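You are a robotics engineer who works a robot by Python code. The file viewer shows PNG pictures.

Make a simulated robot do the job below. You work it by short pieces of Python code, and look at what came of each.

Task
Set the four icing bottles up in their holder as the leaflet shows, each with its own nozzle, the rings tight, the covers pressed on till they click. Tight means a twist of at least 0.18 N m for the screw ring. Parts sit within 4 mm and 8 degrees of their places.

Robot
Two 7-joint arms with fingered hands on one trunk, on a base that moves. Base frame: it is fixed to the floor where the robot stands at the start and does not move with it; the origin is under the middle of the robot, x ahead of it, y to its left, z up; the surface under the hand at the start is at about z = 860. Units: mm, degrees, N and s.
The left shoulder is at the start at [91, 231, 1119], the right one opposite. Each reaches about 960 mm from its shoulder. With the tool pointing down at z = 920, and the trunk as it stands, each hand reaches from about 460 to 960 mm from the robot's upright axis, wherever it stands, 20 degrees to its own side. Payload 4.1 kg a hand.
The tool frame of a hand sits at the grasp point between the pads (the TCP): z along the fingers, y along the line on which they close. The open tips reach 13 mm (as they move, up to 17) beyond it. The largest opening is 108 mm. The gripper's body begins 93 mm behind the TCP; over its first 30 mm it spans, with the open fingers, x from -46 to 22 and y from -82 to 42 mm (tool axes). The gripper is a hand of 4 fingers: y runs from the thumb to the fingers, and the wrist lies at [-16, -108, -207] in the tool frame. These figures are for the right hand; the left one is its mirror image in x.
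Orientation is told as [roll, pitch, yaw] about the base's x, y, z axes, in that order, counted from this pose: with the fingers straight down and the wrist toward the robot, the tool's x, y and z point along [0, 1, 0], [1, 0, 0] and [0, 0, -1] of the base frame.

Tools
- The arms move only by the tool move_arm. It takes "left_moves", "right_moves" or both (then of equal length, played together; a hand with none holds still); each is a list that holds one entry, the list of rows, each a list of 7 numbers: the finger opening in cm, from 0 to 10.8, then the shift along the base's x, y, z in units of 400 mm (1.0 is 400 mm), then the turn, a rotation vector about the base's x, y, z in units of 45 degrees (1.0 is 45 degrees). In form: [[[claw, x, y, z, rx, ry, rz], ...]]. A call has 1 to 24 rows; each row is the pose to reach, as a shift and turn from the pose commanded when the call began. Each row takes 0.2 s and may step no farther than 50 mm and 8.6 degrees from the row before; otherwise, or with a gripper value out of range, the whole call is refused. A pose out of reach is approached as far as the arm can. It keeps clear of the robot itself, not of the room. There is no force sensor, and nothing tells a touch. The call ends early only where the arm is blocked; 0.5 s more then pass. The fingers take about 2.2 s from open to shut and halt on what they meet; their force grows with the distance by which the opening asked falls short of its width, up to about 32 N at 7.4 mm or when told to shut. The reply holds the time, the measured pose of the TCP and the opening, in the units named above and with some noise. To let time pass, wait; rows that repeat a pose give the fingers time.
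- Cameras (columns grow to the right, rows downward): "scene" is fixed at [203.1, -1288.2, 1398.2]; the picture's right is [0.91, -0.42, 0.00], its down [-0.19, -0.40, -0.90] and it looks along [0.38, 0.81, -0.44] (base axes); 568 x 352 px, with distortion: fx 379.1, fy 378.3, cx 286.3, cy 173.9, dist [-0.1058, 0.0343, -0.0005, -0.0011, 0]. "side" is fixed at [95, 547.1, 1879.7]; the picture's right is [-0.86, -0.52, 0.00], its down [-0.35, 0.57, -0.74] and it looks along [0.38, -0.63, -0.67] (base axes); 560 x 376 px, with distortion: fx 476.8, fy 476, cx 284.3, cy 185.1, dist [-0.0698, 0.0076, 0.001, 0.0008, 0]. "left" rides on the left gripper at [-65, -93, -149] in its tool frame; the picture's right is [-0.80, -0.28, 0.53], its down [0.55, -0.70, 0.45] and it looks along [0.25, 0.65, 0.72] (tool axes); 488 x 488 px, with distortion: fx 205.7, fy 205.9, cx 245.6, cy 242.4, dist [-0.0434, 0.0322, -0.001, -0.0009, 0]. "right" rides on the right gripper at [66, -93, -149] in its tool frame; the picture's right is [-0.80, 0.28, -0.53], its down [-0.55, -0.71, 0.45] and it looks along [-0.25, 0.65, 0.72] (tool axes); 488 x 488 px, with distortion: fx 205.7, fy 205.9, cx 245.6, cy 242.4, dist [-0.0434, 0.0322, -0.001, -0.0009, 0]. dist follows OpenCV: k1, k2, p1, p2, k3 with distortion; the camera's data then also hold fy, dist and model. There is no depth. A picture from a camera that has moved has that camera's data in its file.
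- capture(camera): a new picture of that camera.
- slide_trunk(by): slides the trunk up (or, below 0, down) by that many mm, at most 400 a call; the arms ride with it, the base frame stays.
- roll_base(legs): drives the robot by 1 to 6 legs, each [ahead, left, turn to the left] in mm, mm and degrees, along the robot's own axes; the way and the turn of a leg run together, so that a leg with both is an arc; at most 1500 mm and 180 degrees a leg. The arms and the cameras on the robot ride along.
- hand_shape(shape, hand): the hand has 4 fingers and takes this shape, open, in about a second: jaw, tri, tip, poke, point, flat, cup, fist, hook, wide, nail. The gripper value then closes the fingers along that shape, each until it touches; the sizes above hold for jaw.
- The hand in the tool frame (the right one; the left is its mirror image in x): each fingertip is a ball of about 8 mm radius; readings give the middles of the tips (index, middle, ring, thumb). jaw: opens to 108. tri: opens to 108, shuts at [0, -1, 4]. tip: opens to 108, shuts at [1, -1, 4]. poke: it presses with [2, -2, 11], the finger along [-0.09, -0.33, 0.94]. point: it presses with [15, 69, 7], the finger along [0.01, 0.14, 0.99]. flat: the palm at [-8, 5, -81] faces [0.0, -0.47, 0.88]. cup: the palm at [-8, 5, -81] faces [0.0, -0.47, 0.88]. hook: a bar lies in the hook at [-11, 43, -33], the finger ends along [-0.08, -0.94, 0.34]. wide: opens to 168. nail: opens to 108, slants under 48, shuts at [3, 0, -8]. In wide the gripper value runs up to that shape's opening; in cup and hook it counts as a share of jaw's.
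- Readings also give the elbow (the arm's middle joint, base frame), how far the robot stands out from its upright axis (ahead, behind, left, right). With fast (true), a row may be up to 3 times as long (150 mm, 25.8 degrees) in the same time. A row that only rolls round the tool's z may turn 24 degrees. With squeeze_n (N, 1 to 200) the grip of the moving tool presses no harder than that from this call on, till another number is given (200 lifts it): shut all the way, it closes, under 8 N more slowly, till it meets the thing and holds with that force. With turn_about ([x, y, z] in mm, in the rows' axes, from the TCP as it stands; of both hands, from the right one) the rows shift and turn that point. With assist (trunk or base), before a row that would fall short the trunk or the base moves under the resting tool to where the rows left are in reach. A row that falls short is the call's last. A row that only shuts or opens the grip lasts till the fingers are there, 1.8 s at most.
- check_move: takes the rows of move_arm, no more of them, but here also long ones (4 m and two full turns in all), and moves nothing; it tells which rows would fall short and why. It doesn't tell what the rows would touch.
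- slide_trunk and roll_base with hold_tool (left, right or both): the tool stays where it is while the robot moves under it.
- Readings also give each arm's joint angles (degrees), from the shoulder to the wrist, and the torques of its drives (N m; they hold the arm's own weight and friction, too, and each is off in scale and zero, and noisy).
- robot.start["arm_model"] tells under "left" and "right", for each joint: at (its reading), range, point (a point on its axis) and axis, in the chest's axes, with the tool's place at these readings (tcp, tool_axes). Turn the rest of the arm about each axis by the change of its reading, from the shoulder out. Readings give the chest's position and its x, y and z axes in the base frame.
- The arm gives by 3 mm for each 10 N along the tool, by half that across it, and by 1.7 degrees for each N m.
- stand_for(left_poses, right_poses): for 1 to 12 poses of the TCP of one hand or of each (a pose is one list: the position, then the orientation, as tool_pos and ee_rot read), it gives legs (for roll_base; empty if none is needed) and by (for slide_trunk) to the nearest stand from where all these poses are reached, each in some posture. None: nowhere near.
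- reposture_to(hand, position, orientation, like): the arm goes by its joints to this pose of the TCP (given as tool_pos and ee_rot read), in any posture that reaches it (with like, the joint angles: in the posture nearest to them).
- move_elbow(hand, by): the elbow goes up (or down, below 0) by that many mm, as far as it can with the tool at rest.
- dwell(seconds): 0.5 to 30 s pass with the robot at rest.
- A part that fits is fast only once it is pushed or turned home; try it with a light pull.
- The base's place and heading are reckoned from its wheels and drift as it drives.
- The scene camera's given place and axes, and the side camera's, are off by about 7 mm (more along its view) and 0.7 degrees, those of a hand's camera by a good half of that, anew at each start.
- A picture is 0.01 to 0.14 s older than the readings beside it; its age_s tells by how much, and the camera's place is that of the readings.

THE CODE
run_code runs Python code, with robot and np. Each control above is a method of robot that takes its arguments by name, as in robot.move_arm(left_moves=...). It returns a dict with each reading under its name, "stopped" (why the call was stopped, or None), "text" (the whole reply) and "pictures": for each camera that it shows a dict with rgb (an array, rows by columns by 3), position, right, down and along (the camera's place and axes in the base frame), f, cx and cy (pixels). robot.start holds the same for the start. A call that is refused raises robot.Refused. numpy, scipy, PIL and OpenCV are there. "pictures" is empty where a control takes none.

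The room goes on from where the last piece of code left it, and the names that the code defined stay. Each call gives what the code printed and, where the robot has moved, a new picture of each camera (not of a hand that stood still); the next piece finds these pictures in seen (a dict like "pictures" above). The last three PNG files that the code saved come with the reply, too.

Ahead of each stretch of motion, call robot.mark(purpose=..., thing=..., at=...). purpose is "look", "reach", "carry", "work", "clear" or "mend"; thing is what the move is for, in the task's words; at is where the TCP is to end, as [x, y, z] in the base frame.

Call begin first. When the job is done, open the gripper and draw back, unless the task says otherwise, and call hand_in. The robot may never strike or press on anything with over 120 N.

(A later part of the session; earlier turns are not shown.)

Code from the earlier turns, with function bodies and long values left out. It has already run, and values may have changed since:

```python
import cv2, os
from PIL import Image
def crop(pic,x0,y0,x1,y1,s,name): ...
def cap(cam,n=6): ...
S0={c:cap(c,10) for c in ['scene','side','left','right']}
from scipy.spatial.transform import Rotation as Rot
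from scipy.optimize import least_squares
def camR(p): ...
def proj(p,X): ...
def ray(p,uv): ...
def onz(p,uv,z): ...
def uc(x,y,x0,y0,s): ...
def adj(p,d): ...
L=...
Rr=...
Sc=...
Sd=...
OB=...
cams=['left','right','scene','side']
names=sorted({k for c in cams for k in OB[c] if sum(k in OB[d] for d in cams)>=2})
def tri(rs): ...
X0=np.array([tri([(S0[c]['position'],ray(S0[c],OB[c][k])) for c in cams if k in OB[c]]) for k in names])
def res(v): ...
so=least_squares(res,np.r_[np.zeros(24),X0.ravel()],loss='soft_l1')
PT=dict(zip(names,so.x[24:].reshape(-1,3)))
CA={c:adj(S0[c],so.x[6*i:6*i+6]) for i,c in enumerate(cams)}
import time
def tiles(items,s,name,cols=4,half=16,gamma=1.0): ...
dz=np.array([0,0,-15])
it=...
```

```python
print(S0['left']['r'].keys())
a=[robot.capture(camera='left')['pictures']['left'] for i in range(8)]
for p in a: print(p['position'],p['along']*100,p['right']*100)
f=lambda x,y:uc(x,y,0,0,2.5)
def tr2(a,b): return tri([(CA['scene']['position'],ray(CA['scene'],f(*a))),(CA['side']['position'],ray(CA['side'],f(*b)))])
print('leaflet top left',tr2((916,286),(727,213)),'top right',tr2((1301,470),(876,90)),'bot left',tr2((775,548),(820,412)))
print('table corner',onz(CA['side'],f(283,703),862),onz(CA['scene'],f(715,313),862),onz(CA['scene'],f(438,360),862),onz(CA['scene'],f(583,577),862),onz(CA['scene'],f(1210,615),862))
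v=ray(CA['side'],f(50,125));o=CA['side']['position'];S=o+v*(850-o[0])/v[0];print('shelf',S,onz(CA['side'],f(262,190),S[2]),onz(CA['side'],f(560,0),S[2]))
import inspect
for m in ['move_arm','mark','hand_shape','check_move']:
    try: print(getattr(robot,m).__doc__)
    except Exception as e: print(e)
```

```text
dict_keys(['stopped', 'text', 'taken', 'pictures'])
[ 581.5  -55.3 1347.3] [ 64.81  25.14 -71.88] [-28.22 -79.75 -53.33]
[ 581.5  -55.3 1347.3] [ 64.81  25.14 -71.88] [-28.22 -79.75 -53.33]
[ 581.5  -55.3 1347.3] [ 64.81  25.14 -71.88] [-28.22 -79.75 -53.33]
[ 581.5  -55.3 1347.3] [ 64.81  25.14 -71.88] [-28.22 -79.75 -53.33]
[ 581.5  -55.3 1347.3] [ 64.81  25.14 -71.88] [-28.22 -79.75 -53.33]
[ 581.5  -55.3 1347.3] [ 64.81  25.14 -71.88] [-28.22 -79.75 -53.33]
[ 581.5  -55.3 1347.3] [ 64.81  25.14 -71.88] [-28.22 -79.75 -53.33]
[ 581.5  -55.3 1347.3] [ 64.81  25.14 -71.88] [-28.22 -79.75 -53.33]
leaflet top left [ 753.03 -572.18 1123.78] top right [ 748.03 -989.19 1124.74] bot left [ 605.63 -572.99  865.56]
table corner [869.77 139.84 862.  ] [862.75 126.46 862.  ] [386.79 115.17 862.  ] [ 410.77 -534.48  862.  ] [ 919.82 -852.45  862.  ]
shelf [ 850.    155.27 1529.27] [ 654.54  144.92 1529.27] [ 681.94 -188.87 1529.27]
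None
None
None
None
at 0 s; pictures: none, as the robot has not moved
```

```python
src=r'''
from scipy.ndimage import map_coordinates, gaussian_filter
SH=dict(z0=870., bw=23.,bh=82.,bsr=22.,bsh=89.,bnr=14.5,bir=10.,bH=102.,
 hL=158.,hW=40.,hH=39.,hp=78.,hh=23.,hy=4.,
 ipr=9.,ifz=14.,ift=16.5,ifr=14.5,isr=7.5,iH=29.,ihr=4.,
 nfr=13.,nft=2.,nsr=11.,nsh=14.,ncr=8.,ntr=3.8,nH=42.,
 rr=21.,rH=22.,rir=11.5, cr=11.5,cH=28.)
def rev_profile(t,S):
    # list of (r0,z0,r1,z1) outer segments
    if t=='ins': return [(S['ipr'],0,S['ipr'],S['ifz']),(S['ifr'],S['ifz'],S['ifr'],S['ift']),(S['isr'],S['ift'],S['isr'],S['iH'])]
    if t=='noz': return [(S['nfr'],0,S['nfr'],S['nft']),(S['nsr'],S['nft'],S['nsr'],S['nsh']),(S['ncr'],S['nsh'],S['ntr'],S['nH'])]
    if t=='ring': return [(S['rr'],0,S['rr'],S['rH'])]
    if t=='cov': return [(S['cr'],0,S['cr'],S['cH'])]
    if t=='bot': return [(S['bsr'],S['bh'],S['bnr'],S['bsh']),(S['bnr'],S['bsh'],S['bnr'],S['bH'])]
    return []
def inside(t,S,Q,m=.35):
    x,y,z=Q[...,0],Q[...,1],Q[...,2]; r=np.hypot(x,y); I=np.zeros(x.shape,bool)
    for r0,z0,r1,z1 in rev_profile(t,S):
        I|=(z>z0+(m if z0==0 else 0))&(z<z1-m*.5)&(r<r0+(r1-r0)*(z-z0)/(z1-z0)-m)
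    if t=='ring': I&=r>S['rir']+m
    if t=='bot': I|=(abs(x)<S['bw']-m)&(abs(y)<S['bw']-m)&(z>0)&(z<S['bh']-m)
    if t=='hold':
        I=(abs(x)<S['hL']-m)&(abs(y)<S['hW']-m)&(z>0)&(z<S['hH']-m)
        for i in range(4): I&=~((abs(x-(i-1.5)*S['hp'])<S['hh']+m)&(abs(y-S['hy'])<S['hh']+m))
    return I
def prims(t,S):
    # ('c',r,z) circle, ('s',r0,z0,r1,z1,side) silhouette, ('l',p,q) line ; with weight
    P=[]
    def sq(cx,cy,a,b,z,w):
        c=[(cx-a,cy-b,z),(cx+a,cy-b,z),(cx+a,cy+b,z),(cx-a,cy+b,z)]
        for i in range(4):P.append(('l',c[i],c[(i+1)%4],w))
        return c
    if t=='ins':
        P+=[('c',S['ifr'],S['ift'],1),('c',S['ihr'],S['iH'],1),('c',S['isr'],S['iH'],.5)]
    if t=='noz':
        P+=[('c',S['nfr'],S['nft']*.5,1),('c',S['ntr'],S['nH'],.3)]
    if t=='ring': P+=[('c',S['rr'],S['rH'],1),('c',S['rir'],S['rH'],1),('c',S['rr'],0,.3)]
    if t=='cov': P+=[('c',S['cr'],S['cH'],1),('c',S['cr'],0,1)]
    if t=='bot':
        P+=[('c',S['bnr'],S['bH'],1),('c',S['bir'],S['bH'],1)]
        a=sq(0,0,S['bw'],S['bw'],0,1);b=sq(0,0,S['bw'],S['bw'],S['bh'],.7)
        for i in range(4):P.append(('l',a[i],b[i],1))
    if t=='hold':
        a=sq(0,0,S['hL'],S['hW'],0,.5);b=sq(0,0,S['hL'],S['hW'],S['hH'],1)
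        for i in range(4):P.append(('l',a[i],b[i],.7))
        for i in range(4): sq((i-1.5)*S['hp'],S['hy'],S['hh'],S['hh'],S['hH'],1)
    for j,s in enumerate(rev_profile(t,S)):
        if s[3]-s[1]>8:
            for sd in (-1,1):P.append(('s',s,sd,.4 if (t=='ins' and j==0) else 1))
    return P
def evalp(p,u,cl):
    if p[0]=='c': return np.stack([p[1]*np.cos(u),p[1]*np.sin(u),np.full(len(u),p[2])],-1)
    if p[0]=='l': return np.array(p[1])+np.outer(u,np.array(p[2])-np.array(p[1]))
    r0,z0,r1,z1=p[1];k=(r1-r0)/(z1-z0);d=np.hypot(cl[0],cl[1])
    a=np.arctan2(cl[1],cl[0])+p[2]*np.arccos(np.clip((r0+k*(cl[2]-z0))/d,-1,1))
    r=r0+(r1-r0)*u
    return np.stack([r*np.cos(a),r*np.sin(a),z0+(z1-z0)*u],-1)
def oR(o): return Rot.from_euler('zxy',[o[3],o[4],o[5]],degrees=True).as_matrix()
def ot(o,S): return np.array([o[0],o[1],o[2]+S['z0']])
def samples(cam,scene,key,S,step=2.):
    t,o=scene[key];R=oR(o);T=ot(o,S);cl=R.T@(cam['position']-T)
    cen=(T-cam['position'])@camR(cam).T
    if cen[2]<20: return []
    sc=cam['f']/cen[2];out=[]
    for i,p in enumerate(prims(t,S)):
        if p[0]=='c': n=max(8,int(6.28*p[1]*sc/step));u=np.arange(n)*2*np.pi/n
        else:
            l=np.linalg.norm(np.array(p[2])-p[1]) if p[0]=='l' else p[1][3]-p[1][1]
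            n=max(2,int(l*sc/step));u=.12+.76*(np.arange(n)+.5)/n
            if p[0]=='l' and l>70: u=.05+.9*(np.arange(n)+.5)/n
        X=evalp(p,u,cl)@R.T+T;X2=evalp(p,u+1e-3,cl)@R.T+T
        uv=proj(cam,X);tg=proj(cam,X2)-uv;tg/=np.linalg.norm(tg,axis=1,keepdims=True)+1e-12
        H,W=cam['rgb'].shape[:2];cc=(X-cam['position'])@camR(cam).T
        ok=(uv[:,0]>4)&(uv[:,0]<W-5)&(uv[:,1]>4)&(uv[:,1]<H-5)&(cc[:,2]>.35*np.linalg.norm(cc,axis=1))
        if p[0]!='c' and np.linalg.norm(uv[0]-uv[-1])<2.5: ok[:]=False
        if not ok.any():continue
        d=cam['position']-X;d/=np.linalg.norm(d,axis=1,keepdims=True)
        Q=X[:,None]+d[:,None]*np.r_[np.arange(.8,12,.8),np.arange(12,260,2.5)][None,:,None]
        for k2,(t2,o2) in scene.items():
            T2=ot(o2,S)
            if t2!='hold' and np.min(np.hypot(Q[...,0]-T2[0],Q[...,1]-T2[1]))>45: continue
            ok&=~inside(t2,S,(Q-T2)@oR(o2),m=.35 if k2==key else -1.0*(t2!='hold')).any(1)
        if 'mask' in cam:
            ii=np.clip(np.round(uv).astype(int),0,[W-1,H-1]);ok&=~cam['mask'][ii[:,1],ii[:,0]]
        if ok.any(): out.append(dict(i=i,u=u[ok],uv=uv[ok],n=np.stack([-tg[ok,1],tg[ok,0]],-1),w=p[-1]))
    return out
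def findedges(cam,sm,rng=2.5,thr=4.):
    if 'g' not in cam: cam['g']=gaussian_filter(cam.get('f32',cam['rgb']).astype(np.float32),(.5,.5,0))
    s=np.arange(-rng-.75,rng+.76,.25);out=[]
    for e in sm:
        tg=np.stack([e['n'][:,1],-e['n'][:,0]],-1);pr=0
        for a in (-.6,0,.6):
            Q=e['uv'][:,None]+e['n'][:,None]*s[None,:,None]+a*tg[:,None]
            pr=pr+np.stack([map_coordinates(cam['g'][...,c],[Q[...,1],Q[...,0]],order=1,mode='nearest') for c in range(3)],-1)/3
        g=np.linalg.norm(pr[:,4:]-pr[:,:-4],axis=-1);ss=s[2:-2]
        pk=np.zeros_like(g,bool);pk[:,1:-1]=(g[:,1:-1]>=g[:,2:])&(g[:,1:-1]>=g[:,:-2])
        sc=g*pk*np.exp(-.5*(ss/(.7*rng))**2);j=np.clip(sc.argmax(1),1,len(ss)-2);ar=np.arange(len(j))
        a,b,c=g[ar,j-1],g[ar,j],g[ar,j+1];off=ss[j]+.25*np.clip(.5*(a-c)/(a-2*b+c-1e-9),-1,1)
        ok=(b>thr)&(sc.max(1)>0)
        if ok.any(): out.append(dict(i=e['i'],u=e['u'][ok],n=e['n'][ok],uv=(e['uv']+e['n']*off[:,None])[ok],w=e['w']*np.clip(b[ok]/25,.25,1),off=off[ok]))
    return out
def eres(cam,t,o,S,E):
    R=oR(o);T=ot(o,S);cl=R.T@(cam['position']-T);P=prims(t,S)
    X=np.vstack([evalp(P[e['i']],e['u'],cl) for e in E])@R.T+T
    return ((proj(cam,X)-np.vstack([e['uv'] for e in E]))*np.vstack([e['n'] for e in E])).sum(1)
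def overlay(cam,scene,S,box,s,name=None,keys=None,gamma=.8,pts=None):
    x0,y0,x1,y1=box
    M=np.array([[1/s,0,x0],[0,1/s,y0]],float)
    t=cv2.warpAffine(cam['rgb'],M,(int((x1-x0)*s),int((y1-y0)*s)),flags=cv2.INTER_CUBIC|cv2.WARP_INVERSE_MAP)
    t=np.ascontiguousarray((255*(t/255.)**gamma).astype(np.uint8))
    for k in (scene if keys is None else keys):
        for e in samples(cam,scene,k,S,step=max(1.2,9/s)):
            for q in (e['uv']-[x0,y0])*s: cv2.circle(t,(int(q[0]*16),int(q[1]*16)),20,(0,255,255),-1,cv2.LINE_AA,4)
    if pts is not None:
        for q in (proj(cam,pts)-[x0,y0])*s: cv2.circle(t,(int(q[0]*16),int(q[1]*16)),20,(255,0,0),-1,cv2.LINE_AA,4)
    if name: Image.fromarray(t).save(name)
    return t
'''
exec(src)
def bang(c,a,b,z):
    p=onz(CA[c],a,z);q=onz(CA[c],b,z);return (np.degrees(np.arctan2(*(q-p)[[1,0]]))+45)%90-45,np.linalg.norm(q-p)
fl=lambda x,y:uc(x,y,280,210,5);fs=lambda x,y:uc(x,y,180,140,6);fr=lambda x,y:uc(x,y,0,70,5)
by=dict(brown=bang('left',fl(600,442),fl(746,419),870),yellow=bang('left',fl(337,1068),fl(513,1078),952),pink=bang('side',fs(391,1088),fs(494,1099),870),green=bang('right',fr(1048,765),fr(1113,806),870))
print(by)
SC={}
for k in by: SC[k]=('bot',np.r_[PT[k][:2],0,by[k][0],0,0])
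for k in PT:
    t={'ins':'ins','cov':'cov','rin':'ring'}.get(k[:3],'noz' if k[0]=='n' else None)
    if t: SC[k]=(t,np.r_[PT[k][:2],0,0,0,0])
hc=(PT['hFL']+PT['hFR']+PT['hNL']+PT['hNR'])/4;d=PT['hFR']+PT['hNR']-PT['hFL']-PT['hNL']
SC['hold']=('hold',np.r_[hc[:2],0,np.degrees(np.arctan2(d[1],d[0])),0,0]);print(SC['hold'])
overlay(CA['left'],SC,SH,(280,210,488,488),4.5,'a.png')
overlay(CA['right'],SC,SH,(0,70,300,320),4.5,'b.png')
overlay(CA['scene'],SC,SH,(190,105,335,210),8,'c.png')
```

```text
{'brown': (np.float64(-17.71708730348449), np.float64(43.287661123214804)), 'yellow': (np.float64(-15.31728708339378), np.float64(42.26741928810598)), 'pink': (np.float64(24.611966049219973), np.float64(41.8485490812888)), 'green': (np.float64(2.4591841345616956), np.float64(40.265199985456526))}
('hold', array([ 556.81, -253.01,    0.  ,  -73.46,    0.  ,    0.  ]))
at 0 s; pictures: a.png, b.png, c.png
```

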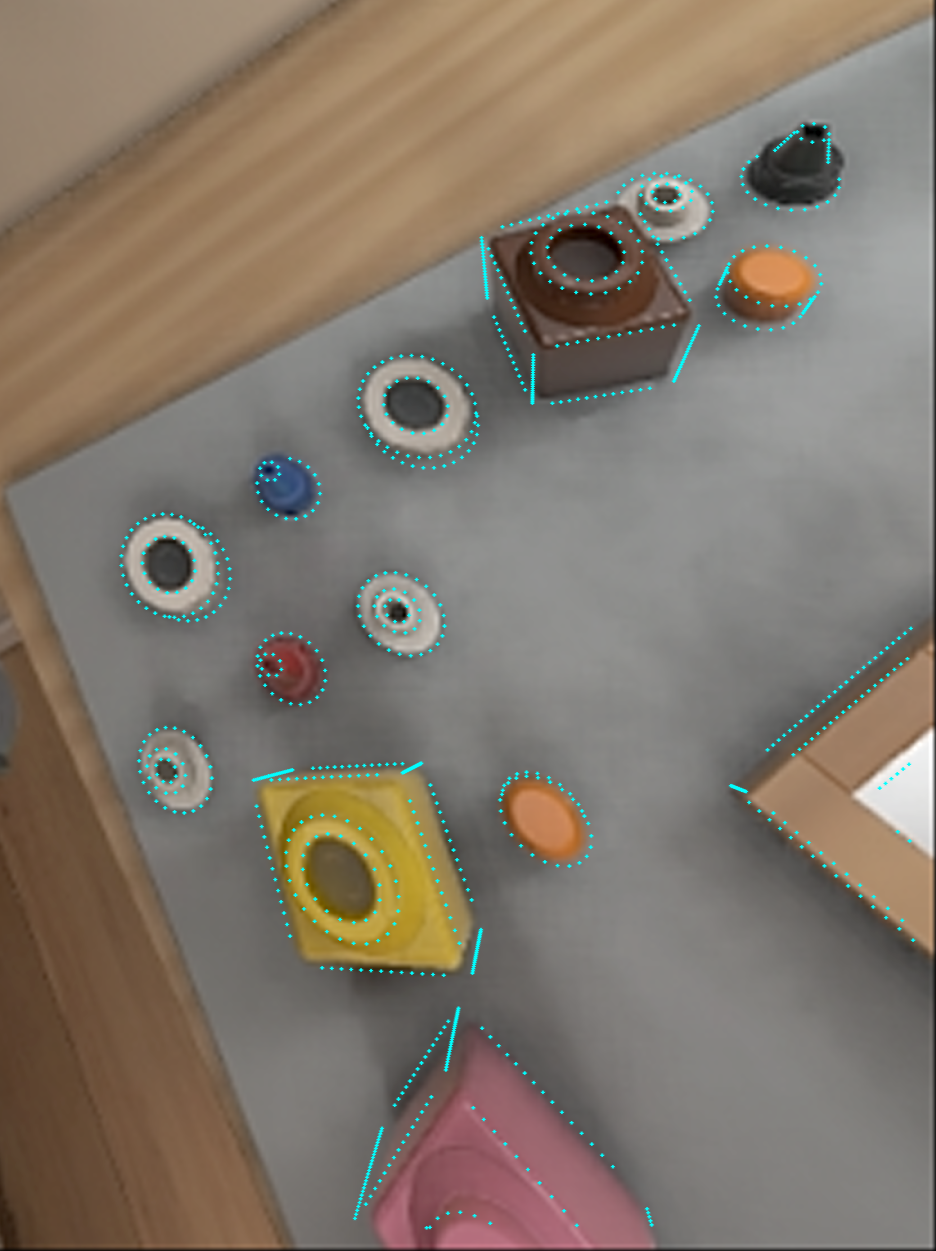

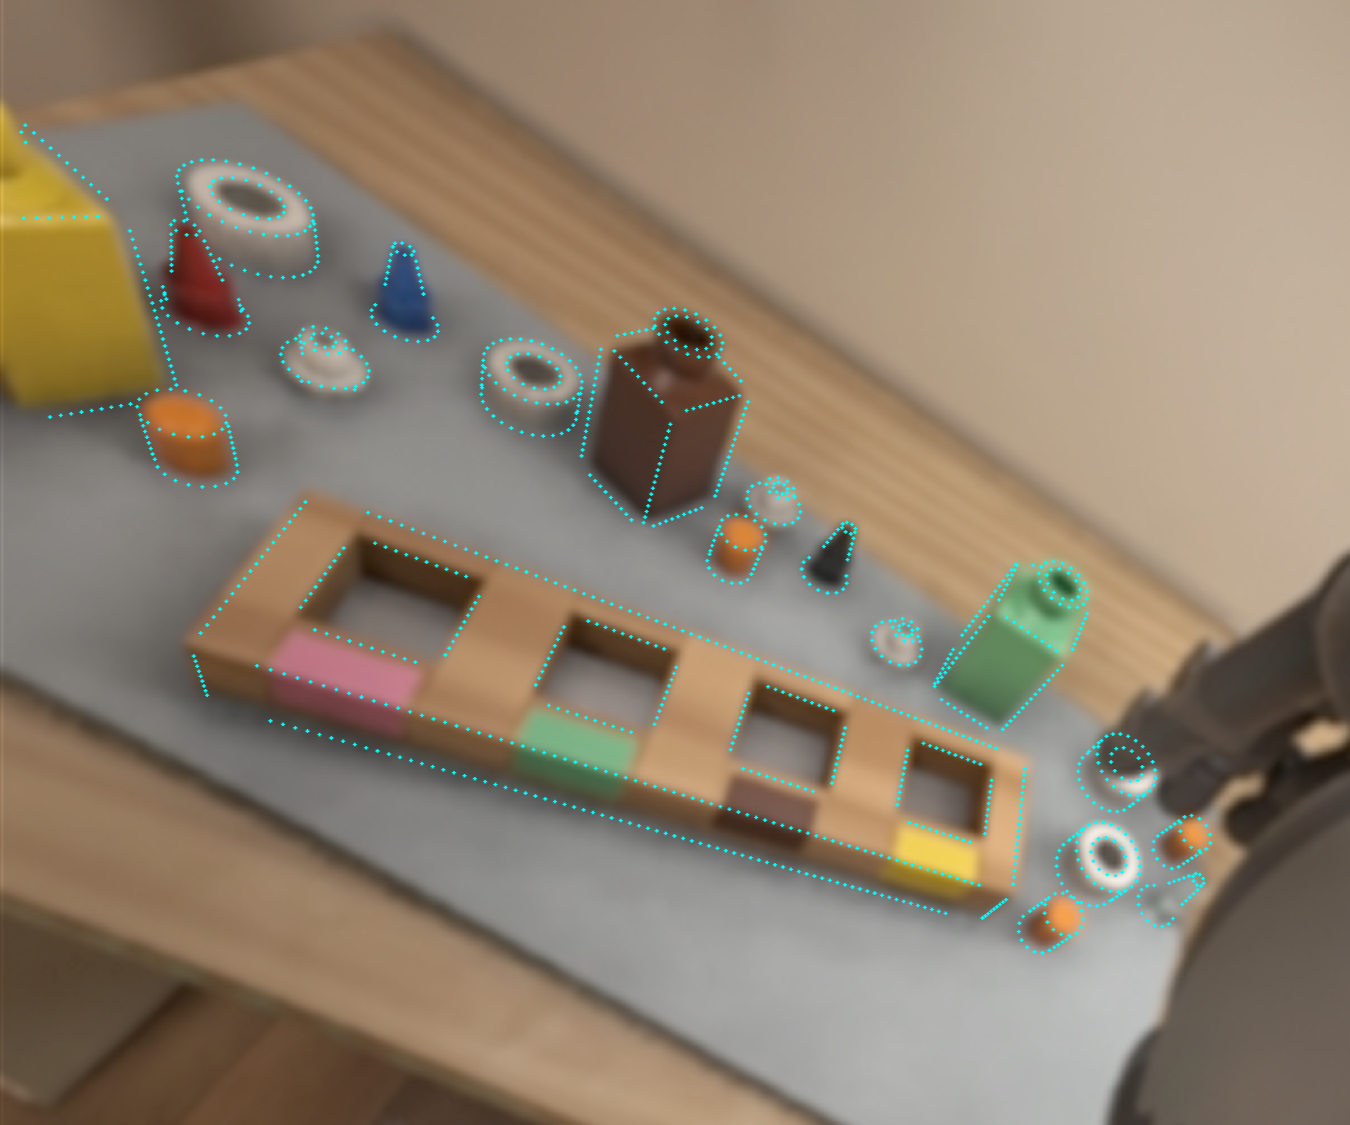

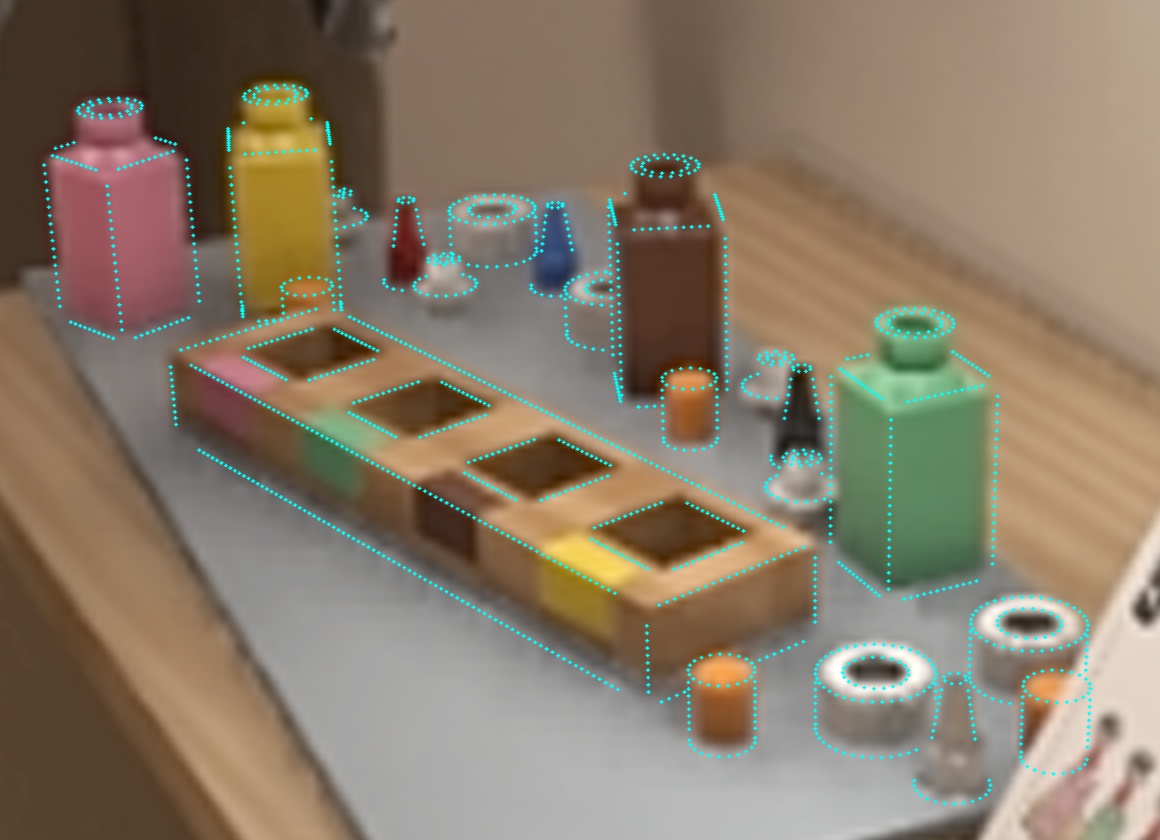

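```python
src2=r'''
TK={'bot':['bw','bh','bnr','bir','bH'],'hold':['hL','hW','hH','hp','hh','hy'],'ins':['ipr','ifz','ift','ifr','isr','iH','ihr'],'noz':['nfr','nsr','nsh','ncr','ntr','nH'],'ring':['rr','rH','rir'],'cov':['cr','cH']}
def adjc(p,d):
    q=dict(p);R0=camR(p);R=Rot.from_rotvec(np.radians(d[3:6])).as_matrix()@R0
    q['position']=p['position']+R0.T@d[:3];q['right'],q['down'],q['along']=R
    return q
def vcam(v): return adjc(v['pic'],MOUNT[v['cam']]+v['d'])
def vscene(v): return {k:OBJ[k] for k in v['keys']}
def match(v,rng=2.5,keys=None):
    c=vcam(v);sc=vscene(v)
    if 'g' not in v['pic']: v['pic']['g']=gaussian_filter(v['pic'].get('f32',v['pic']['rgb']).astype(np.float32),(.5,.5,0));c['g']=v['pic']['g']
    E=v.setdefault('E',{})
    for k in (keys or v['keys']):
        if k not in sc: continue
        E.pop(k,None)
        if k in v.get('skip',()):continue
        e=findedges(c,samples(c,sc,k,SH),rng)
        if e and sum(len(x['u']) for x in e)>=8:E[k]=e
SIG={'left':.5,'right':.8,'scene':.7,'side':.7}
def solve(views,objs=None,mount=True,shape=True,pv=True,iters=3,verbose=False):
    idx={};pri=[]
    def add(k,val,mu,sg): idx[k]=len(pri);pri.append((val,mu,sg))
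    if mount:
        for c in {v['cam'] for v in views}:
            s=.6 if c in('left','right') else 1
            for j in range(6): add(('m',c,j),MOUNT[c][j],0,(4.5 if j<3 else .45)*s)
    if pv:
        for n,v in enumerate(views):
            if v['cam'] in('left','right'):
                for j in range(6): add(('v',n,j),v['d'][j],0,PVS[j//3]*v.get('loose',1))
    if shape:
        for k in ['z0']+sum(TK.values(),[]): add(('s',k),SH[k],SH0[k],4. if k=='z0' else 1.5)
    for k in {k for v in views for k in v['E']}:
        if objs is not None and k not in objs: continue
        t,o=OBJ[k]
        for j in FREE.get(k,[0,1,3] if t in('bot','hold') else [0,1]): add(('o',k,j),o[j],o[j] if j<4 else 0,10. if j<4 else 5.)
    def get(k):
        return MOUNT[k[1]][k[2]] if k[0]=='m' else views[k[1]]['d'][k[2]] if k[0]=='v' else SH[k[1]] if k[0]=='s' else OBJ[k[1]][1][k[2]]
    def put(k,x):
        if k[0]=='m':MOUNT[k[1]][k[2]]=x
        elif k[0]=='v':views[k[1]]['d'][k[2]]=x
        elif k[0]=='s':SH[k[1]]=x
        else:OBJ[k[1]][1][k[2]]=x
    N=len(pri);mu=np.array([p[1] for p in pri]);sg=np.array([p[2] for p in pri]);ks=list(idx)
    for it in range(iters):
        x=np.array([get(k) for k in ks]);H=np.diag(1/sg**2);g=(x-mu)/sg**2;st=[]
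        for n,v in enumerate(views):
            c=vcam(v);cs=[adjc(v['pic'],MOUNT[v['cam']]+v['d']+1e-3*np.eye(6)[j]) for j in range(6)] if (mount or pv) else None;rr=[]
            for k,E in v['E'].items():
                if objs is not None and k not in objs and not (mount or pv or shape): continue
                t,o=OBJ[k];r=eres(c,t,o,SH,E);J=[];I=[];rr.append(r)
                for j in range(6):
                    kk=[q for q in(('m',v['cam'],j),('v',n,j)) if q in idx]
                    if kk:
                        d=(eres(cs[j],t,o,SH,E)-r)/1e-3
                        for q in kk:J.append(d);I.append(idx[q])
                    if ('o',k,j) in idx: J.append((eres(c,t,o+1e-3*np.eye(6)[j],SH,E)-r)/1e-3);I.append(idx['o',k,j])
                if shape:
                    for q in ['z0']+TK[t]: J.append((eres(c,t,o,{**SH,q:SH[q]+1e-3},E)-r)/1e-3);I.append(idx['s',q])
                if not J:continue
                s=SIG[v['cam']];w=np.concatenate([e['w'] for e in E])/(1+(r/(s*1.0))**2)/s**2
                J=np.array(J);H[np.ix_(I,I)]+=(J*w)@J.T;g[I]+=J@(w*r)
            st.append(np.median(abs(np.concatenate(rr))) if rr else -1)
        dx=-np.linalg.solve(H,g)
        for k,y in zip(ks,x+dx):put(k,y)
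    if verbose:print('med res',np.array(st))
    return dict(zip(ks,np.sqrt(np.diag(np.linalg.inv(H)))))
def polymask(pic,polys):
    m=np.zeros(pic['rgb'].shape[:2],np.uint8)
    for p in polys: cv2.fillPoly(m,[np.round(np.array(p)).astype(np.int32)],1)
    return m>0
'''
exec(src2)
SH.update(z0=873.,bw=21.,bh=80.,bsr=20.,bsh=86.,bnr=13.,bir=9.,bH=99.,hL=160.,hW=39.,hH=36.,hh=22.,hy=6.,ipr=8.5,ifz=13.,ift=15.,ifr=13.,isr=7.,iH=26.,ihr=3.5,nfr=11.5,nsr=10.,nsh=12.,ncr=7.5,ntr=3.3,nH=39.,rr=19.,rH=19.5,rir=10.,cr=10.,cH=24.5)
SH0=dict(SH);OBJ={k:(t,o.copy()) for k,(t,o) in SC.items()};FREE={};PVS=(.3,.06)
MOUNT={}
for c in cams:
    R0=camR(S0[c]);MOUNT[c]=np.r_[R0@(CA[c]['position']-S0[c]['position']),np.degrees(Rot.from_matrix(camR(CA[c])@R0.T).as_rotvec())]
S0['right']['mask']=polymask(S0['right'],[[(242,236),(255,220),(300,190),(488,190),(488,488),(240,330),(268,268),(268,252),(255,250),(244,246)]])
S0['side']['mask']=polymask(S0['side'],[[(180,140),(270,140),(256,170),(235,205),(222,232),(213,252),(208,265),(200,290),(203,312),(180,330)]])
S0['scene']['mask']=polymask(S0['scene'],[[(309,220),(345,150),(400,150),(400,260)]])
VIEWS=[dict(cam=c,pic=S0[c],d=np.zeros(6),keys=list(OBJ)) for c in cams]
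t0=time.time()
for rng in (2.5,2,1.5,1.5):
    for v in VIEWS: match(v,rng)
    sd=solve(VIEWS,verbose=True)
print(time.time()-t0)
print(MOUNT);print({k:round(float(v),2) for k,v in SH.items()})
for k in OBJ: print(k,OBJ[k][1][[0,1,3]],round(sd.get(('o',k,0),-1),2))
overlay(vcam(VIEWS[0]),OBJ,SH,(280,210,488,488),4.5,'a.png')
overlay(vcam(VIEWS[2]),OBJ,SH,(190,105,335,210),8,'c.png')
```

```text
med res [0.27 0.28 0.25 0.28]
med res [0.23 0.27 0.25 0.23]
med res [0.21 0.26 0.23 0.22]
med res [0.21 0.25 0.23 0.22]
14.325591564178467
{'left': array([ 0.44,  2.53,  9.09,  0.14,  0.22, -0.29]), 'right': array([ 4.35,  0.73, -6.18, -0.13, -0.16, -0.24]), 'scene': array([ 0.17, -0.74,  0.43,  0.06, -0.03, -0.14]), 'side': array([ 3.92, -2.04, -0.42, -0.02,  0.27, -0.05])}
{'z0': 874.42, 'bw': 21.24, 'bh': 75.33, 'bsr': 20.0, 'bsh': 86.0, 'bnr': 13.73, 'bir': 9.47, 'bH': 98.52, 'hL': 160.03, 'hW': 39.97, 'hH': 36.75, 'hp': 78.09, 'hh': 22.61, 'hy': 6.49, 'ipr': 8.52, 'ifz': 13.0, 'ift': 11.79, 'ifr': 13.49, 'isr': 3.82, 'iH': 26.5, 'ihr': 3.76, 'nfr': 12.32, 'nft': 2.0, 'nsr': 10.0, 'nsh': 12.45, 'ncr': 9.32, 'ntr': 2.45, 'nH': 40.12, 'rr': 18.69, 'rH': 19.36, 'rir': 10.49, 'cr': 10.19, 'cH': 23.28}
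brown [ 687.28 -150.53  -17.46] 1.48
yellow [565.68  20.31 -14.61] 1.47
pink [491.11  33.98  21.89] 1.47
green [ 699.78 -355.4     1.36] 1.52
cov1 [558.49 -34.53   0.  ] 1.44
cov2 [ 672.09 -208.33    0.  ] 1.47
cov3 [ 579.17 -448.64    0.  ] 1.51
cov4 [ 677.   -507.19    0.  ] 1.67
ins1 [608.11  76.88   0.  ] 1.55
ins2 [625.39 -31.85   0.  ] 1.48
ins3 [ 711.97 -205.29    0.  ] 1.52
ins4 [ 679.4 -303.3    0. ] 1.56
nblack [ 704.65 -248.44    0.  ] 1.51
nblue [686.05 -19.3    0.  ] 1.55
nred [624.14  18.02   0.  ] 1.52
nsilver [ 635.76 -512.19    0.  ] 1.62
ringA [675.47  39.27   0.  ] 1.56
ringB [687.6  -83.46   0.  ] 1.51
ringC [ 697.1  -454.22    0.  ] 1.63
ringD [ 631.02 -462.54    0.  ] 1.54
hold [ 558.02 -252.    -73.36] 1.38
at 0 s; pictures: a.png, c.png
```

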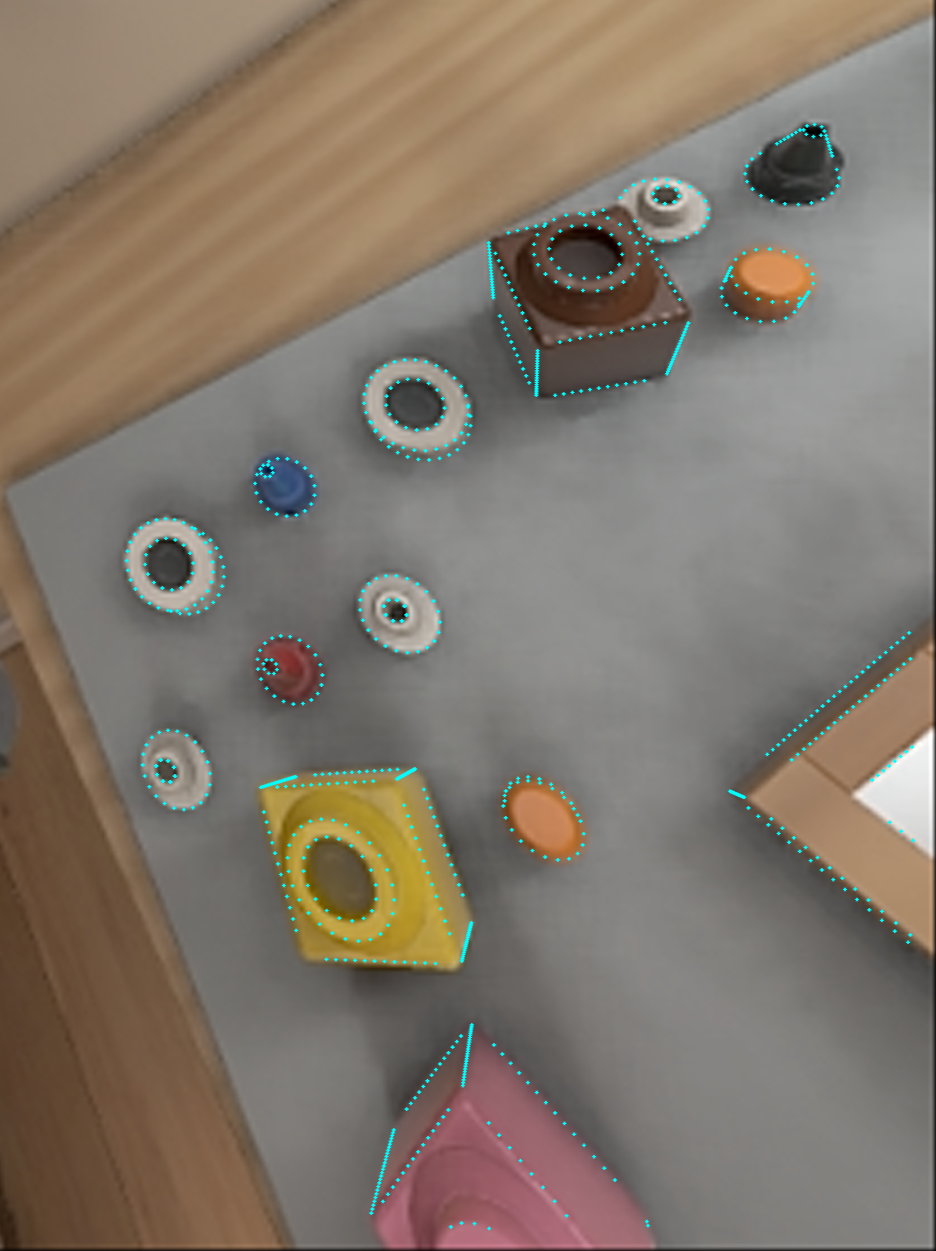

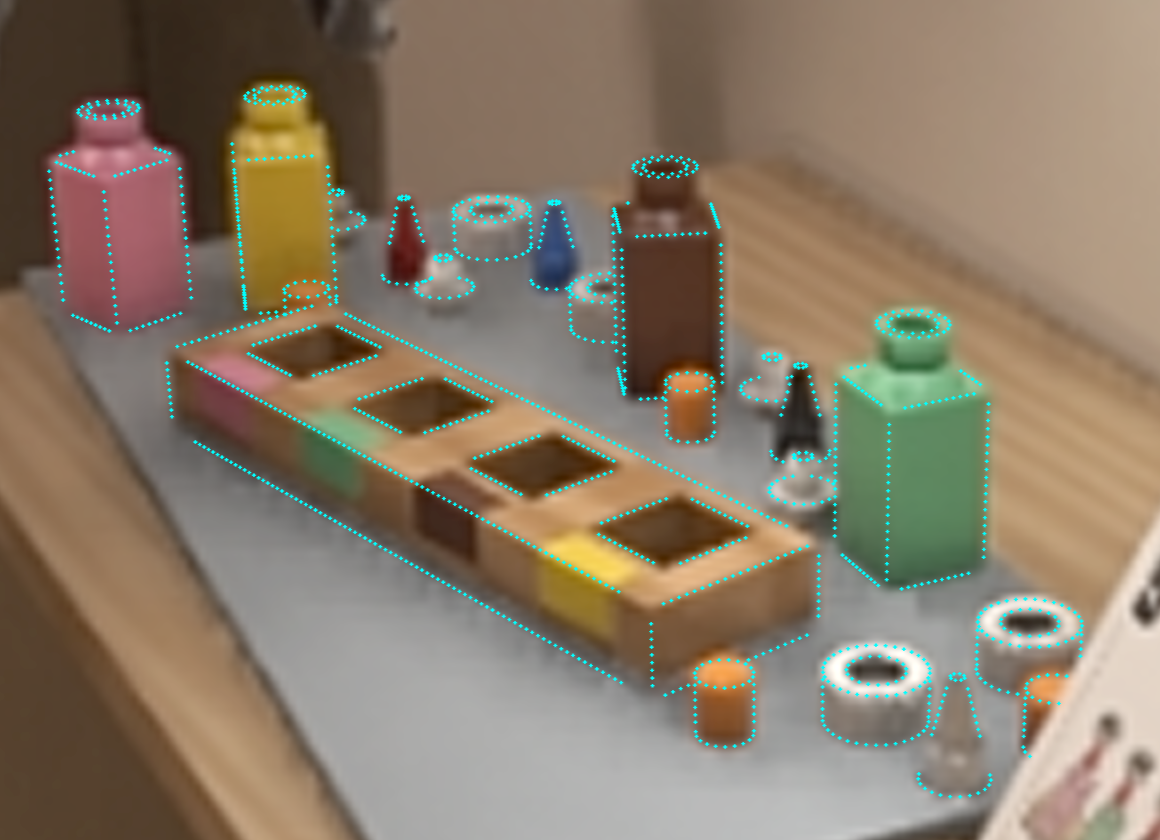

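```python
src3=r'''
R00=np.array([[0,1,0],[1,0,0],[0,0,-1.]]).T
def Rtool(rpy): return Rot.from_euler('xyz',rpy,degrees=True).as_matrix()@R00
def Ry(yaw): return Rtool([0,0,yaw])
def rpy(R): return Rot.from_matrix(R@R00.T).as_euler('xyz',degrees=True)
def mkrows(h,poses):
    p0,R0,_=CMD[h]
    return [[float(np.clip(g/10,0,10.8))]+list((np.array(p)-p0)/400)+list(Rot.from_matrix(R@R0.T).as_rotvec(degrees=True)/45) for p,R,g in poses]
def chk(h,poses):
    return robot.check_move(**{h+'_moves':[mkrows(h,poses)]})
def slot(i,z=0):
    o=OBJ['hold'][1];return oR(o)@np.array([(i-2.5)*SH['hp'],SH['hy'],0])+np.array([o[0],o[1],z])
'''
exec(src3)
st=robot.start
CMD={h:[np.array(st[h+'_tool_pos'],float),Ry(0),108.] for h in('left','right')}
print([slot(i) for i in (1,2,3,4)])
r=chk('left',[([491,34,1050],Ry(22),70),([491,34,940],Ry(22),70),(slot(1,1000),Ry(16.6),70)]);print(r)
r=chk('left',[([566,20,1050],Ry(-14.6),70),([566,20,940],Ry(-14.6),70),(slot(4,1050),Ry(-73.4),70),(slot(4,940),Ry(-73.4),70)]);print(r['text'])
r=chk('left',[([566,20,1050],Ry(-14.6),70),([566,20,940],Ry(-14.6),70),(slot(4,1050),Ry(16.6),70),(slot(4,940),Ry(16.6),70)]);print(r['text'])
r=chk('right',[([700,-355,1050],Ry(1),70),([700,-355,940],Ry(1),70),(slot(2,1050),Ry(16.6),70),(slot(2,940),Ry(16.6),70)]);print(r['text'])
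```

```text
[array([ 530.7 , -137.91,    0.  ]), array([ 553.06, -212.73,    0.  ]), array([ 575.42, -287.56,    0.  ]), array([ 597.78, -362.38,    0.  ])]
{'stopped': None, 'text': 'every row is in reach\nleft fingertips at the last pose, as now bent (base frame): [[590.0, -127.0, 998.0], [584.0, -109.0, 998.0], [580.0, -92.0, 1002.0], [468.0, -147.0, 1000.0]]', 'every row is in reach': '', 'left fingertips at the last pose, as now bent (base frame)': [[590.0, -127.0, 998.0], [584.0, -109.0, 998.0], [580.0, -92.0, 1002.0], [468.0, -147.0, 1000.0]], 'pictures': {}}
every row is in reach
left fingertips at the last pose, as now bent (base frame): [[605.0, -422.0, 938.0], [623.0, -416.0, 938.0], [640.0, -412.0, 942.0], [585.0, -300.0, 940.0]]
left hand would fall short: row 3, 4 (row 3: the arm would meet the other arm; short by 61.0 mm and 5.0 degrees; no clear posture reaches the last pose from here; it does with the base 0.0 mm ahead and -100.0 to the left; it does with the tool turned by [-14.0, -26.0, 0.0] degrees about the base axes; with assist the robot looks for a place from which the rows are in reach)
left fingertips at the last pose, as now bent (base frame): [[657.0, -352.0, 938.0], [651.0, -334.0, 938.0], [647.0, -316.0, 942.0], [535.0, -372.0, 940.0]]
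every row is in reach
right fingertips at the last pose, as now bent (base frame): [[608.0, -186.0, 938.0], [614.0, -204.0, 938.0], [620.0, -221.0, 942.0], [496.0, -236.0, 940.0]]
at 0 s; pictures: scene, side
```

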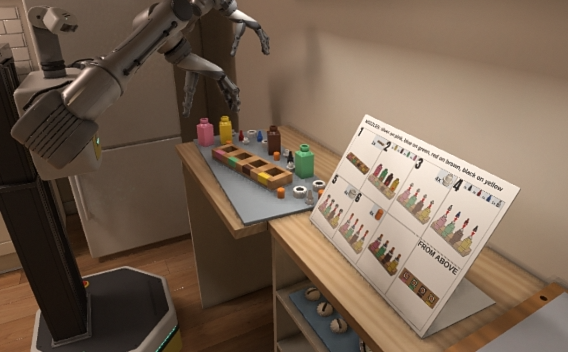

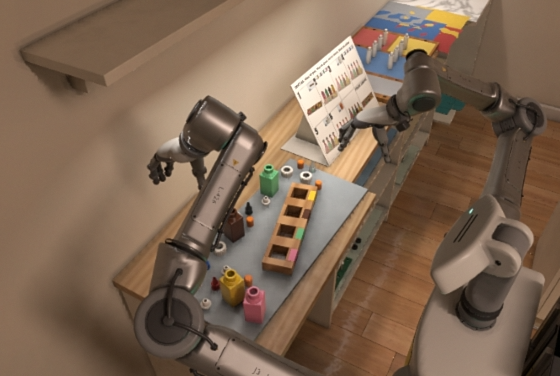

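```python
src4=r'''
AM=robot.start['arm_model']
def fk(h,q,st):
    m=AM[h];R=np.eye(3);t=np.zeros(3);pts=[];axs=[]
    for j in range(7):
        a=np.array(m['axis'][j]);a=a/np.linalg.norm(a);p=np.array(m['point'][j])
        pts.append(R@p+t);axs.append(R@a)
        Rj=Rot.from_rotvec(a*np.radians(q[j]-m['at'][j])).as_matrix()
        t=R@(p-Rj@p)+t;R=R@Rj
    C=np.array(st['chest axes']).T;c=np.array(st['chest position'])
    return C@(R@m['tcp']+t)+c, C@R@np.array(m['tool_axes']).T, np.array(pts)@C.T+c, np.array(axs)@C.T
def ik(h,p,R,q0,st):
    q=np.array(q0,float);lo,hi=np.array(AM[h]['range']).T;lo=lo+3;hi=hi-3
    for i in range(40):
        P,Rr,pts,ax=fk(h,q,st);e=np.r_[p-P,200*Rot.from_matrix(R@Rr.T).as_rotvec()]
        if np.linalg.norm(e)<.3:break
        J=np.vstack([np.cross(ax,P-pts).T,200*ax.T])*np.pi/180
        w=np.clip(np.minimum(q-lo,hi-q)/20,.02,1)
        dq=w*(J.T@np.linalg.solve((J*w)@J.T+.05*np.eye(6),e));dq*=min(1,10/abs(dq).max());q=np.clip(q+dq,lo,hi)
    return q,np.linalg.norm(e)
'''
exec(src4)
def yawrange(h,p,y0):
    q=np.array(st[h+'_joint angles']);p0=np.array(st[h+'_tool_pos'])
    for u in np.linspace(0,1,12): q,e=ik(h,p0+(np.array(p)-p0)*u,Ry(y0*u),q,st)
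    out=[]
    for s in(-1,1):
        qq=q;y=y0
        while abs(y)<220:
            qn,e=ik(h,np.array(p),Ry(y+8*s),qq,st)
            if e>2:break
            qq=qn;y+=8*s
        out.append((y,qq.round().astype(int).tolist()))
    return out
for i in (1,2,3,4):
    print(i,'L',yawrange('left',slot(i,975),-45));print(i,'R',yawrange('right',slot(i,975),30))
for k in ['nsilver','cov4','ringC','ins4','nblack']: print(k,'R',yawrange('right',np.r_[OBJ[k][1][:2],885],10))
for k in ['ins1','ins3','nblack','ins4']: print(k,'L',yawrange('left',np.r_[OBJ[k][1][:2],885],-30))
```

```text
1 L [(-221, [118, 2, -94, 55, 143, -112, -148]), (107, [137, -7, -122, 62, 155, -98, 169])]
1 R [(30, [-63, 144, 71, 111, -86, 40, -144]), (38, [-63, 144, 68, 110, -77, 35, -160])]
2 L [(-165, [100, -4, -51, 39, 115, -109, -92]), (91, [125, -15, -102, 41, 126, -112, 160])]
2 R [(-10, [-63, 144, 73, 112, -101, 63, -101]), (30, [-49, 142, 44, 108, -65, 27, -169])]
3 L [(-133, [105, -14, -40, 21, 102, -95, -75]), (51, [113, -20, -77, 39, 77, -110, 127])]
3 R [(-34, [-61, 144, 67, 105, -100, 71, -88]), (30, [-63, 132, 61, 102, -71, 36, -169])]
4 L [(-93, [102, -11, -53, 38, 94, -68, -27]), (11, [119, -20, -89, 38, 83, -82, 95])]
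4 R [(30, [-63, 128, 60, 97, -68, 36, -169]), (30, [-63, 128, 60, 97, -68, 36, -169])]
nsilver R [(10, [42, 88, -44, 84, -90, 49, -169]), (10, [42, 88, -44, 84, -90, 49, -169])]
cov4 R [(10, [-63, 135, 43, 79, -60, 21, -169]), (10, [-63, 135, 43, 79, -60, 21, -169])]
ringC R [(10, [-63, 141, 43, 78, -59, 20, -169]), (10, [-63, 141, 43, 78, -59, 20, -169])]
ins4 R [(10, [-63, 144, 42, 86, -63, 19, -162]), (10, [-63, 144, 42, 86, -63, 19, -162])]
nblack R [(10, [-63, 144, 48, 83, -71, 22, -152]), (10, [-63, 144, 48, 83, -71, 22, -152])]
ins1 L [(-222, [96, 28, -87, 79, 118, -112, -152]), (122, [126, 9, -139, 78, 152, -81, 169])]
ins3 L [(-94, [91, 0, -56, 34, 100, -70, -48]), (42, [97, -19, -76, 23, 56, -92, 103])]
nblack L [(-86, [92, -4, -57, 34, 96, -64, -37]), (26, [97, -18, -75, 31, 53, -87, 95])]
ins4 L [(-78, [93, -7, -61, 38, 90, -58, -20]), (10, [98, -19, -77, 34, 55, -79, 86])]
at 0 s; pictures: none, as the robot has not moved
```

```python
rs=np.random.RandomState(0)
def allik(h,p,R,n=60):
    lo,hi=np.array(AM[h]['range']).T;out=[]
    for i in range(n):
        q,e=ik(h,np.array(p,float),R,lo+(hi-lo)*rs.rand(7),st)
        if e<1: out.append((np.minimum(q-lo,hi-q).min(),q,fk(h,q,st)[2][3]))
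    out.sort(key=lambda x:-x[0]);u=[]
    for o in out:
        if all(abs(o[1]-x[1]).max()>35 for x in u):u.append(o)
    return u
for p,y in [([700,-355,1000],1.4),(slot(4,975),30)]:
    print(p,y)
    for m,q,el in allik('right',p,Ry(y))[:8]: print(round(m),q.round(),el.round())
for i in (4,3,2):
  for ys in ([30,15,0,-15,-30,-45,-60,-75,-90,-105],[15,30,45,60,75,90,105,120]):
    r=chk('right',[(slot(i,1050),Ry(ys[0]),70)]+[(slot(i,975),Ry(y),70) for y in ys]);print(i,ys[-1],r['text'].split('\n')[0][:300])
```

```text
[700, -355, 1000] 1.4
36 [ 78.  79. -69. 108.  72. -64.  52.] [ 299. -551. 1175.]
36 [ 108.   79. -110.  108.   77.  -47.   57.] [ 289. -526. 1266.]
30 [ 56.  65. -32. 106.  61. -85.  43.] [ 327. -534. 1059.]
18 [ 111.   77. -115.   84.  -78.   44. -154.] [ 299. -514. 1277.]
15 [ 90.  -8.  76.  87. -49. -97. -50.] [ 451.  -99. 1082.]
14 [107.  -9. 111. 107. 119.  83.  99.] [ 438.  -70. 1167.]
14 [  59.   66.  -28.   84. -114.   82. -158.] [ 331. -534. 1079.]
7 [ 77.  -6.  72. 104. 141. 108. 119.] [ 449. -139. 1004.]
[ 597.78 -362.38  975.  ] 30
24 [ 40.  80. -23. 120.  84. -70.  17.] [ 227. -594. 1080.]
23 [ 75.  94. -70. 121.  91. -48.  18.] [ 208. -590. 1198.]
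17 [ 124.    8.  130.   97.  -80.  -82. -106.] [ 419. -134. 1299.]
14 [ 119.   90. -133.   99.  -53.   33.  158.] [ 219. -558. 1276.]
12 [-43. 135.  35. 113. 116. -26.   5.] [ 208. -515. 1316.]
11 [107.  -4. 114. 120. 114. 104.  59.] [ 446.  -93. 1178.]
9 [  36.   48.    5.  118.   67. -106.    9.] [ 301. -501.  921.]
9 [-57. 131.  42.  94. -42.  33. 152.] [ 211. -541. 1276.]
4 -105 right hand would fall short: row 1, 2, 3 (row 1: joint 7 at its end (1 is at the shoulder); short by 51.0 mm and 8.0 degrees; another posture of the arm reaches the last pose; with assist the robot looks for a place from which the rows are in reach)
4 120 right hand would fall short: row 3, 4, 5, 6, 7, 8, 9 (row 3: joint 7 at its end (1 is at the shoulder); short by 1.0 mm and 10.0 degrees; another posture of the arm reaches the last pose; with assist the robot looks for a place from which the rows are in reach)
3 -105 every row is in reach
3 120 right hand would fall short: row 3, 4, 5, 6, 7, 8, 9 (row 3: joint 1, 7 at its end (1 is at the shoulder); short by 2.0 mm and 4.0 degrees; another posture of the arm reaches the last pose; with assist the robot looks for a place from which the rows are in reach)
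2 -105 every row is in reach
2 120 right hand would fall short: row 4, 5, 6, 7, 8, 9 (row 4: joint 7 at its end (1 is at the shoulder); short by 0.0 mm and 3.0 degrees; another posture of the arm reaches the last pose; with assist the robot looks for a place from which the rows are in reach)
at 0 s; pictures: scene, side
```

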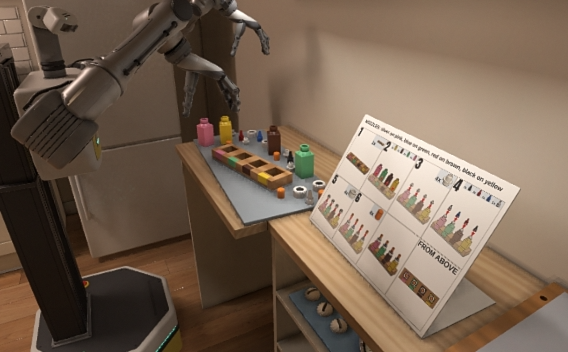

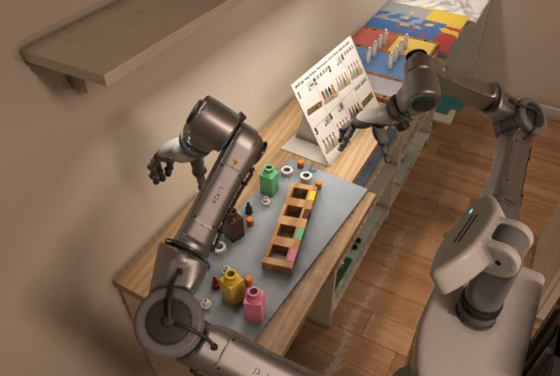

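```python
def yawrange2(h,p,y0,q,p0,yy0=0):
    for u in np.linspace(0,1,12): q,e=ik(h,p0+(np.array(p)-p0)*u,Ry(yy0+(y0-yy0)*u),q,st)
    out=[]
    for s in(-1,1):
        qq=q;y=y0
        while abs(y)<220:
            qn,e=ik(h,np.array(p),Ry(y+8*s),qq,st)
            if e>2:break
            qq=qn;y+=8*s
        out.append((y,qq.round().astype(int).tolist()))
    return out
qg=np.array([78,79,-69,108,72,-64,52.]);pg=np.array([700,-355,1000.])
for i in (1,2,3,4): print(i,yawrange2('right',slot(i,975),30,qg,pg))
for k in ['nsilver','cov4','ringC','cov3']: print(k,yawrange2('right',np.r_[OBJ[k][1][:2],885],10,qg,pg))
q0=np.array(st['right_joint angles'])
for tgt in ([600,-360,1130],[520,-365,1130]):
  for seed in (qg,[40,90,-30,115,85,-65,30]):
    q1,e=ik('right',np.array(tgt,float),Ry(1.4),seed,st);print(tgt,q1.round(),e)
    print(np.array([np.r_[fk('right',q0+(q1-q0)*u,st)[0],fk('right',q0+(q1-q0)*u,st)[2][5]] for u in np.linspace(0,1,7)]).round())
```

```text
1 [(30, [79, 73, -68, 141, 65, -66, 63]), (222, [103, 45, -85, 102, 130, -112, -143])]
2 [(-122, [138, 31, -141, 104, 142, -78, 169]), (222, [104, 52, -91, 102, 126, -112, -153])]
3 [(-130, [133, 39, -144, 99, 139, -82, 169]), (222, [105, 58, -97, 100, 121, -112, -164])]
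4 [(-138, [127, 47, -143, 91, 134, -89, 169]), (206, [105, 60, -104, 87, 124, -112, -165])]
nsilver [(-166, [101, 49, -137, 55, 136, -99, 169]), (138, [88, 52, -112, 29, 147, -112, -147])]
cov4 [(-166, [90, 42, -118, 29, 122, -112, 163]), (98, [74, 57, -57, 32, 118, -105, -102])]
ringC [(-158, [91, 41, -108, 38, 114, -112, 166]), (106, [77, 51, -58, 30, 116, -107, -106])]
cov3 [(-134, [117, 57, -141, 97, 118, -82, 169]), (202, [86, 68, -90, 89, 110, -112, -165])]
[600, -360, 1130] [ 89.  91. -62. 119.  87. -77.  51.] 0.06472960465251429
[[ 420. -369. 1130.  311. -385. 1336.]
 [ 414. -218. 1229.  316. -391. 1351.]
 [ 435. -192. 1395.  336. -402. 1367.]
 [ 529. -275. 1481.  371. -412. 1375.]
 [ 638. -357. 1416.  414. -412. 1373.]
 [ 670. -378. 1263.  458. -401. 1360.]
 [ 600. -360. 1130.  492. -379. 1337.]]
[600, -360, 1130] [ 67.  82. -31. 118.  81. -91.  49.] 0.028659664779975197
[[ 420. -369. 1130.  311. -385. 1336.]
 [ 417. -219. 1244.  310. -398. 1351.]
 [ 430. -214. 1425.  325. -415. 1365.]
 [ 514. -326. 1510.  356. -430. 1372.]
 [ 625. -415. 1431.  400. -433. 1369.]
 [ 665. -410. 1266.  449. -416. 1356.]
 [ 600. -360. 1130.  492. -379. 1337.]]
[520, -365, 1130] [ 89. 102. -59. 131.  92. -76.  54.] 0.1379067972125267
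[[ 420. -369. 1130.  311. -385. 1336.]
 [ 399. -207. 1224.  305. -378. 1353.]
 [ 404. -164. 1383.  313. -379. 1371.]
 [ 485. -233. 1474.  333. -385. 1383.]
 [ 582. -321. 1419.  362. -390. 1382.]
 [ 602. -364. 1269.  391. -390. 1366.]
 [ 520. -365. 1130.  412. -384. 1337.]]
[520, -365, 1130] [ 59.  95. -22. 130.  90. -86.  54.] 0.07509749833321491
[[ 420. -369. 1130.  311. -385. 1336.]
 [ 400. -208. 1236.  300. -384. 1354.]
 [ 400. -181. 1408.  304. -391. 1371.]
 [ 475. -270. 1499.  321. -401. 1381.]
 [ 574. -360. 1432.  351. -407. 1379.]
 [ 598. -383. 1272.  384. -402. 1364.]
 [ 520. -365. 1130.  412. -384. 1337.]]
at 0 s; pictures: none, as the robot has not moved
```

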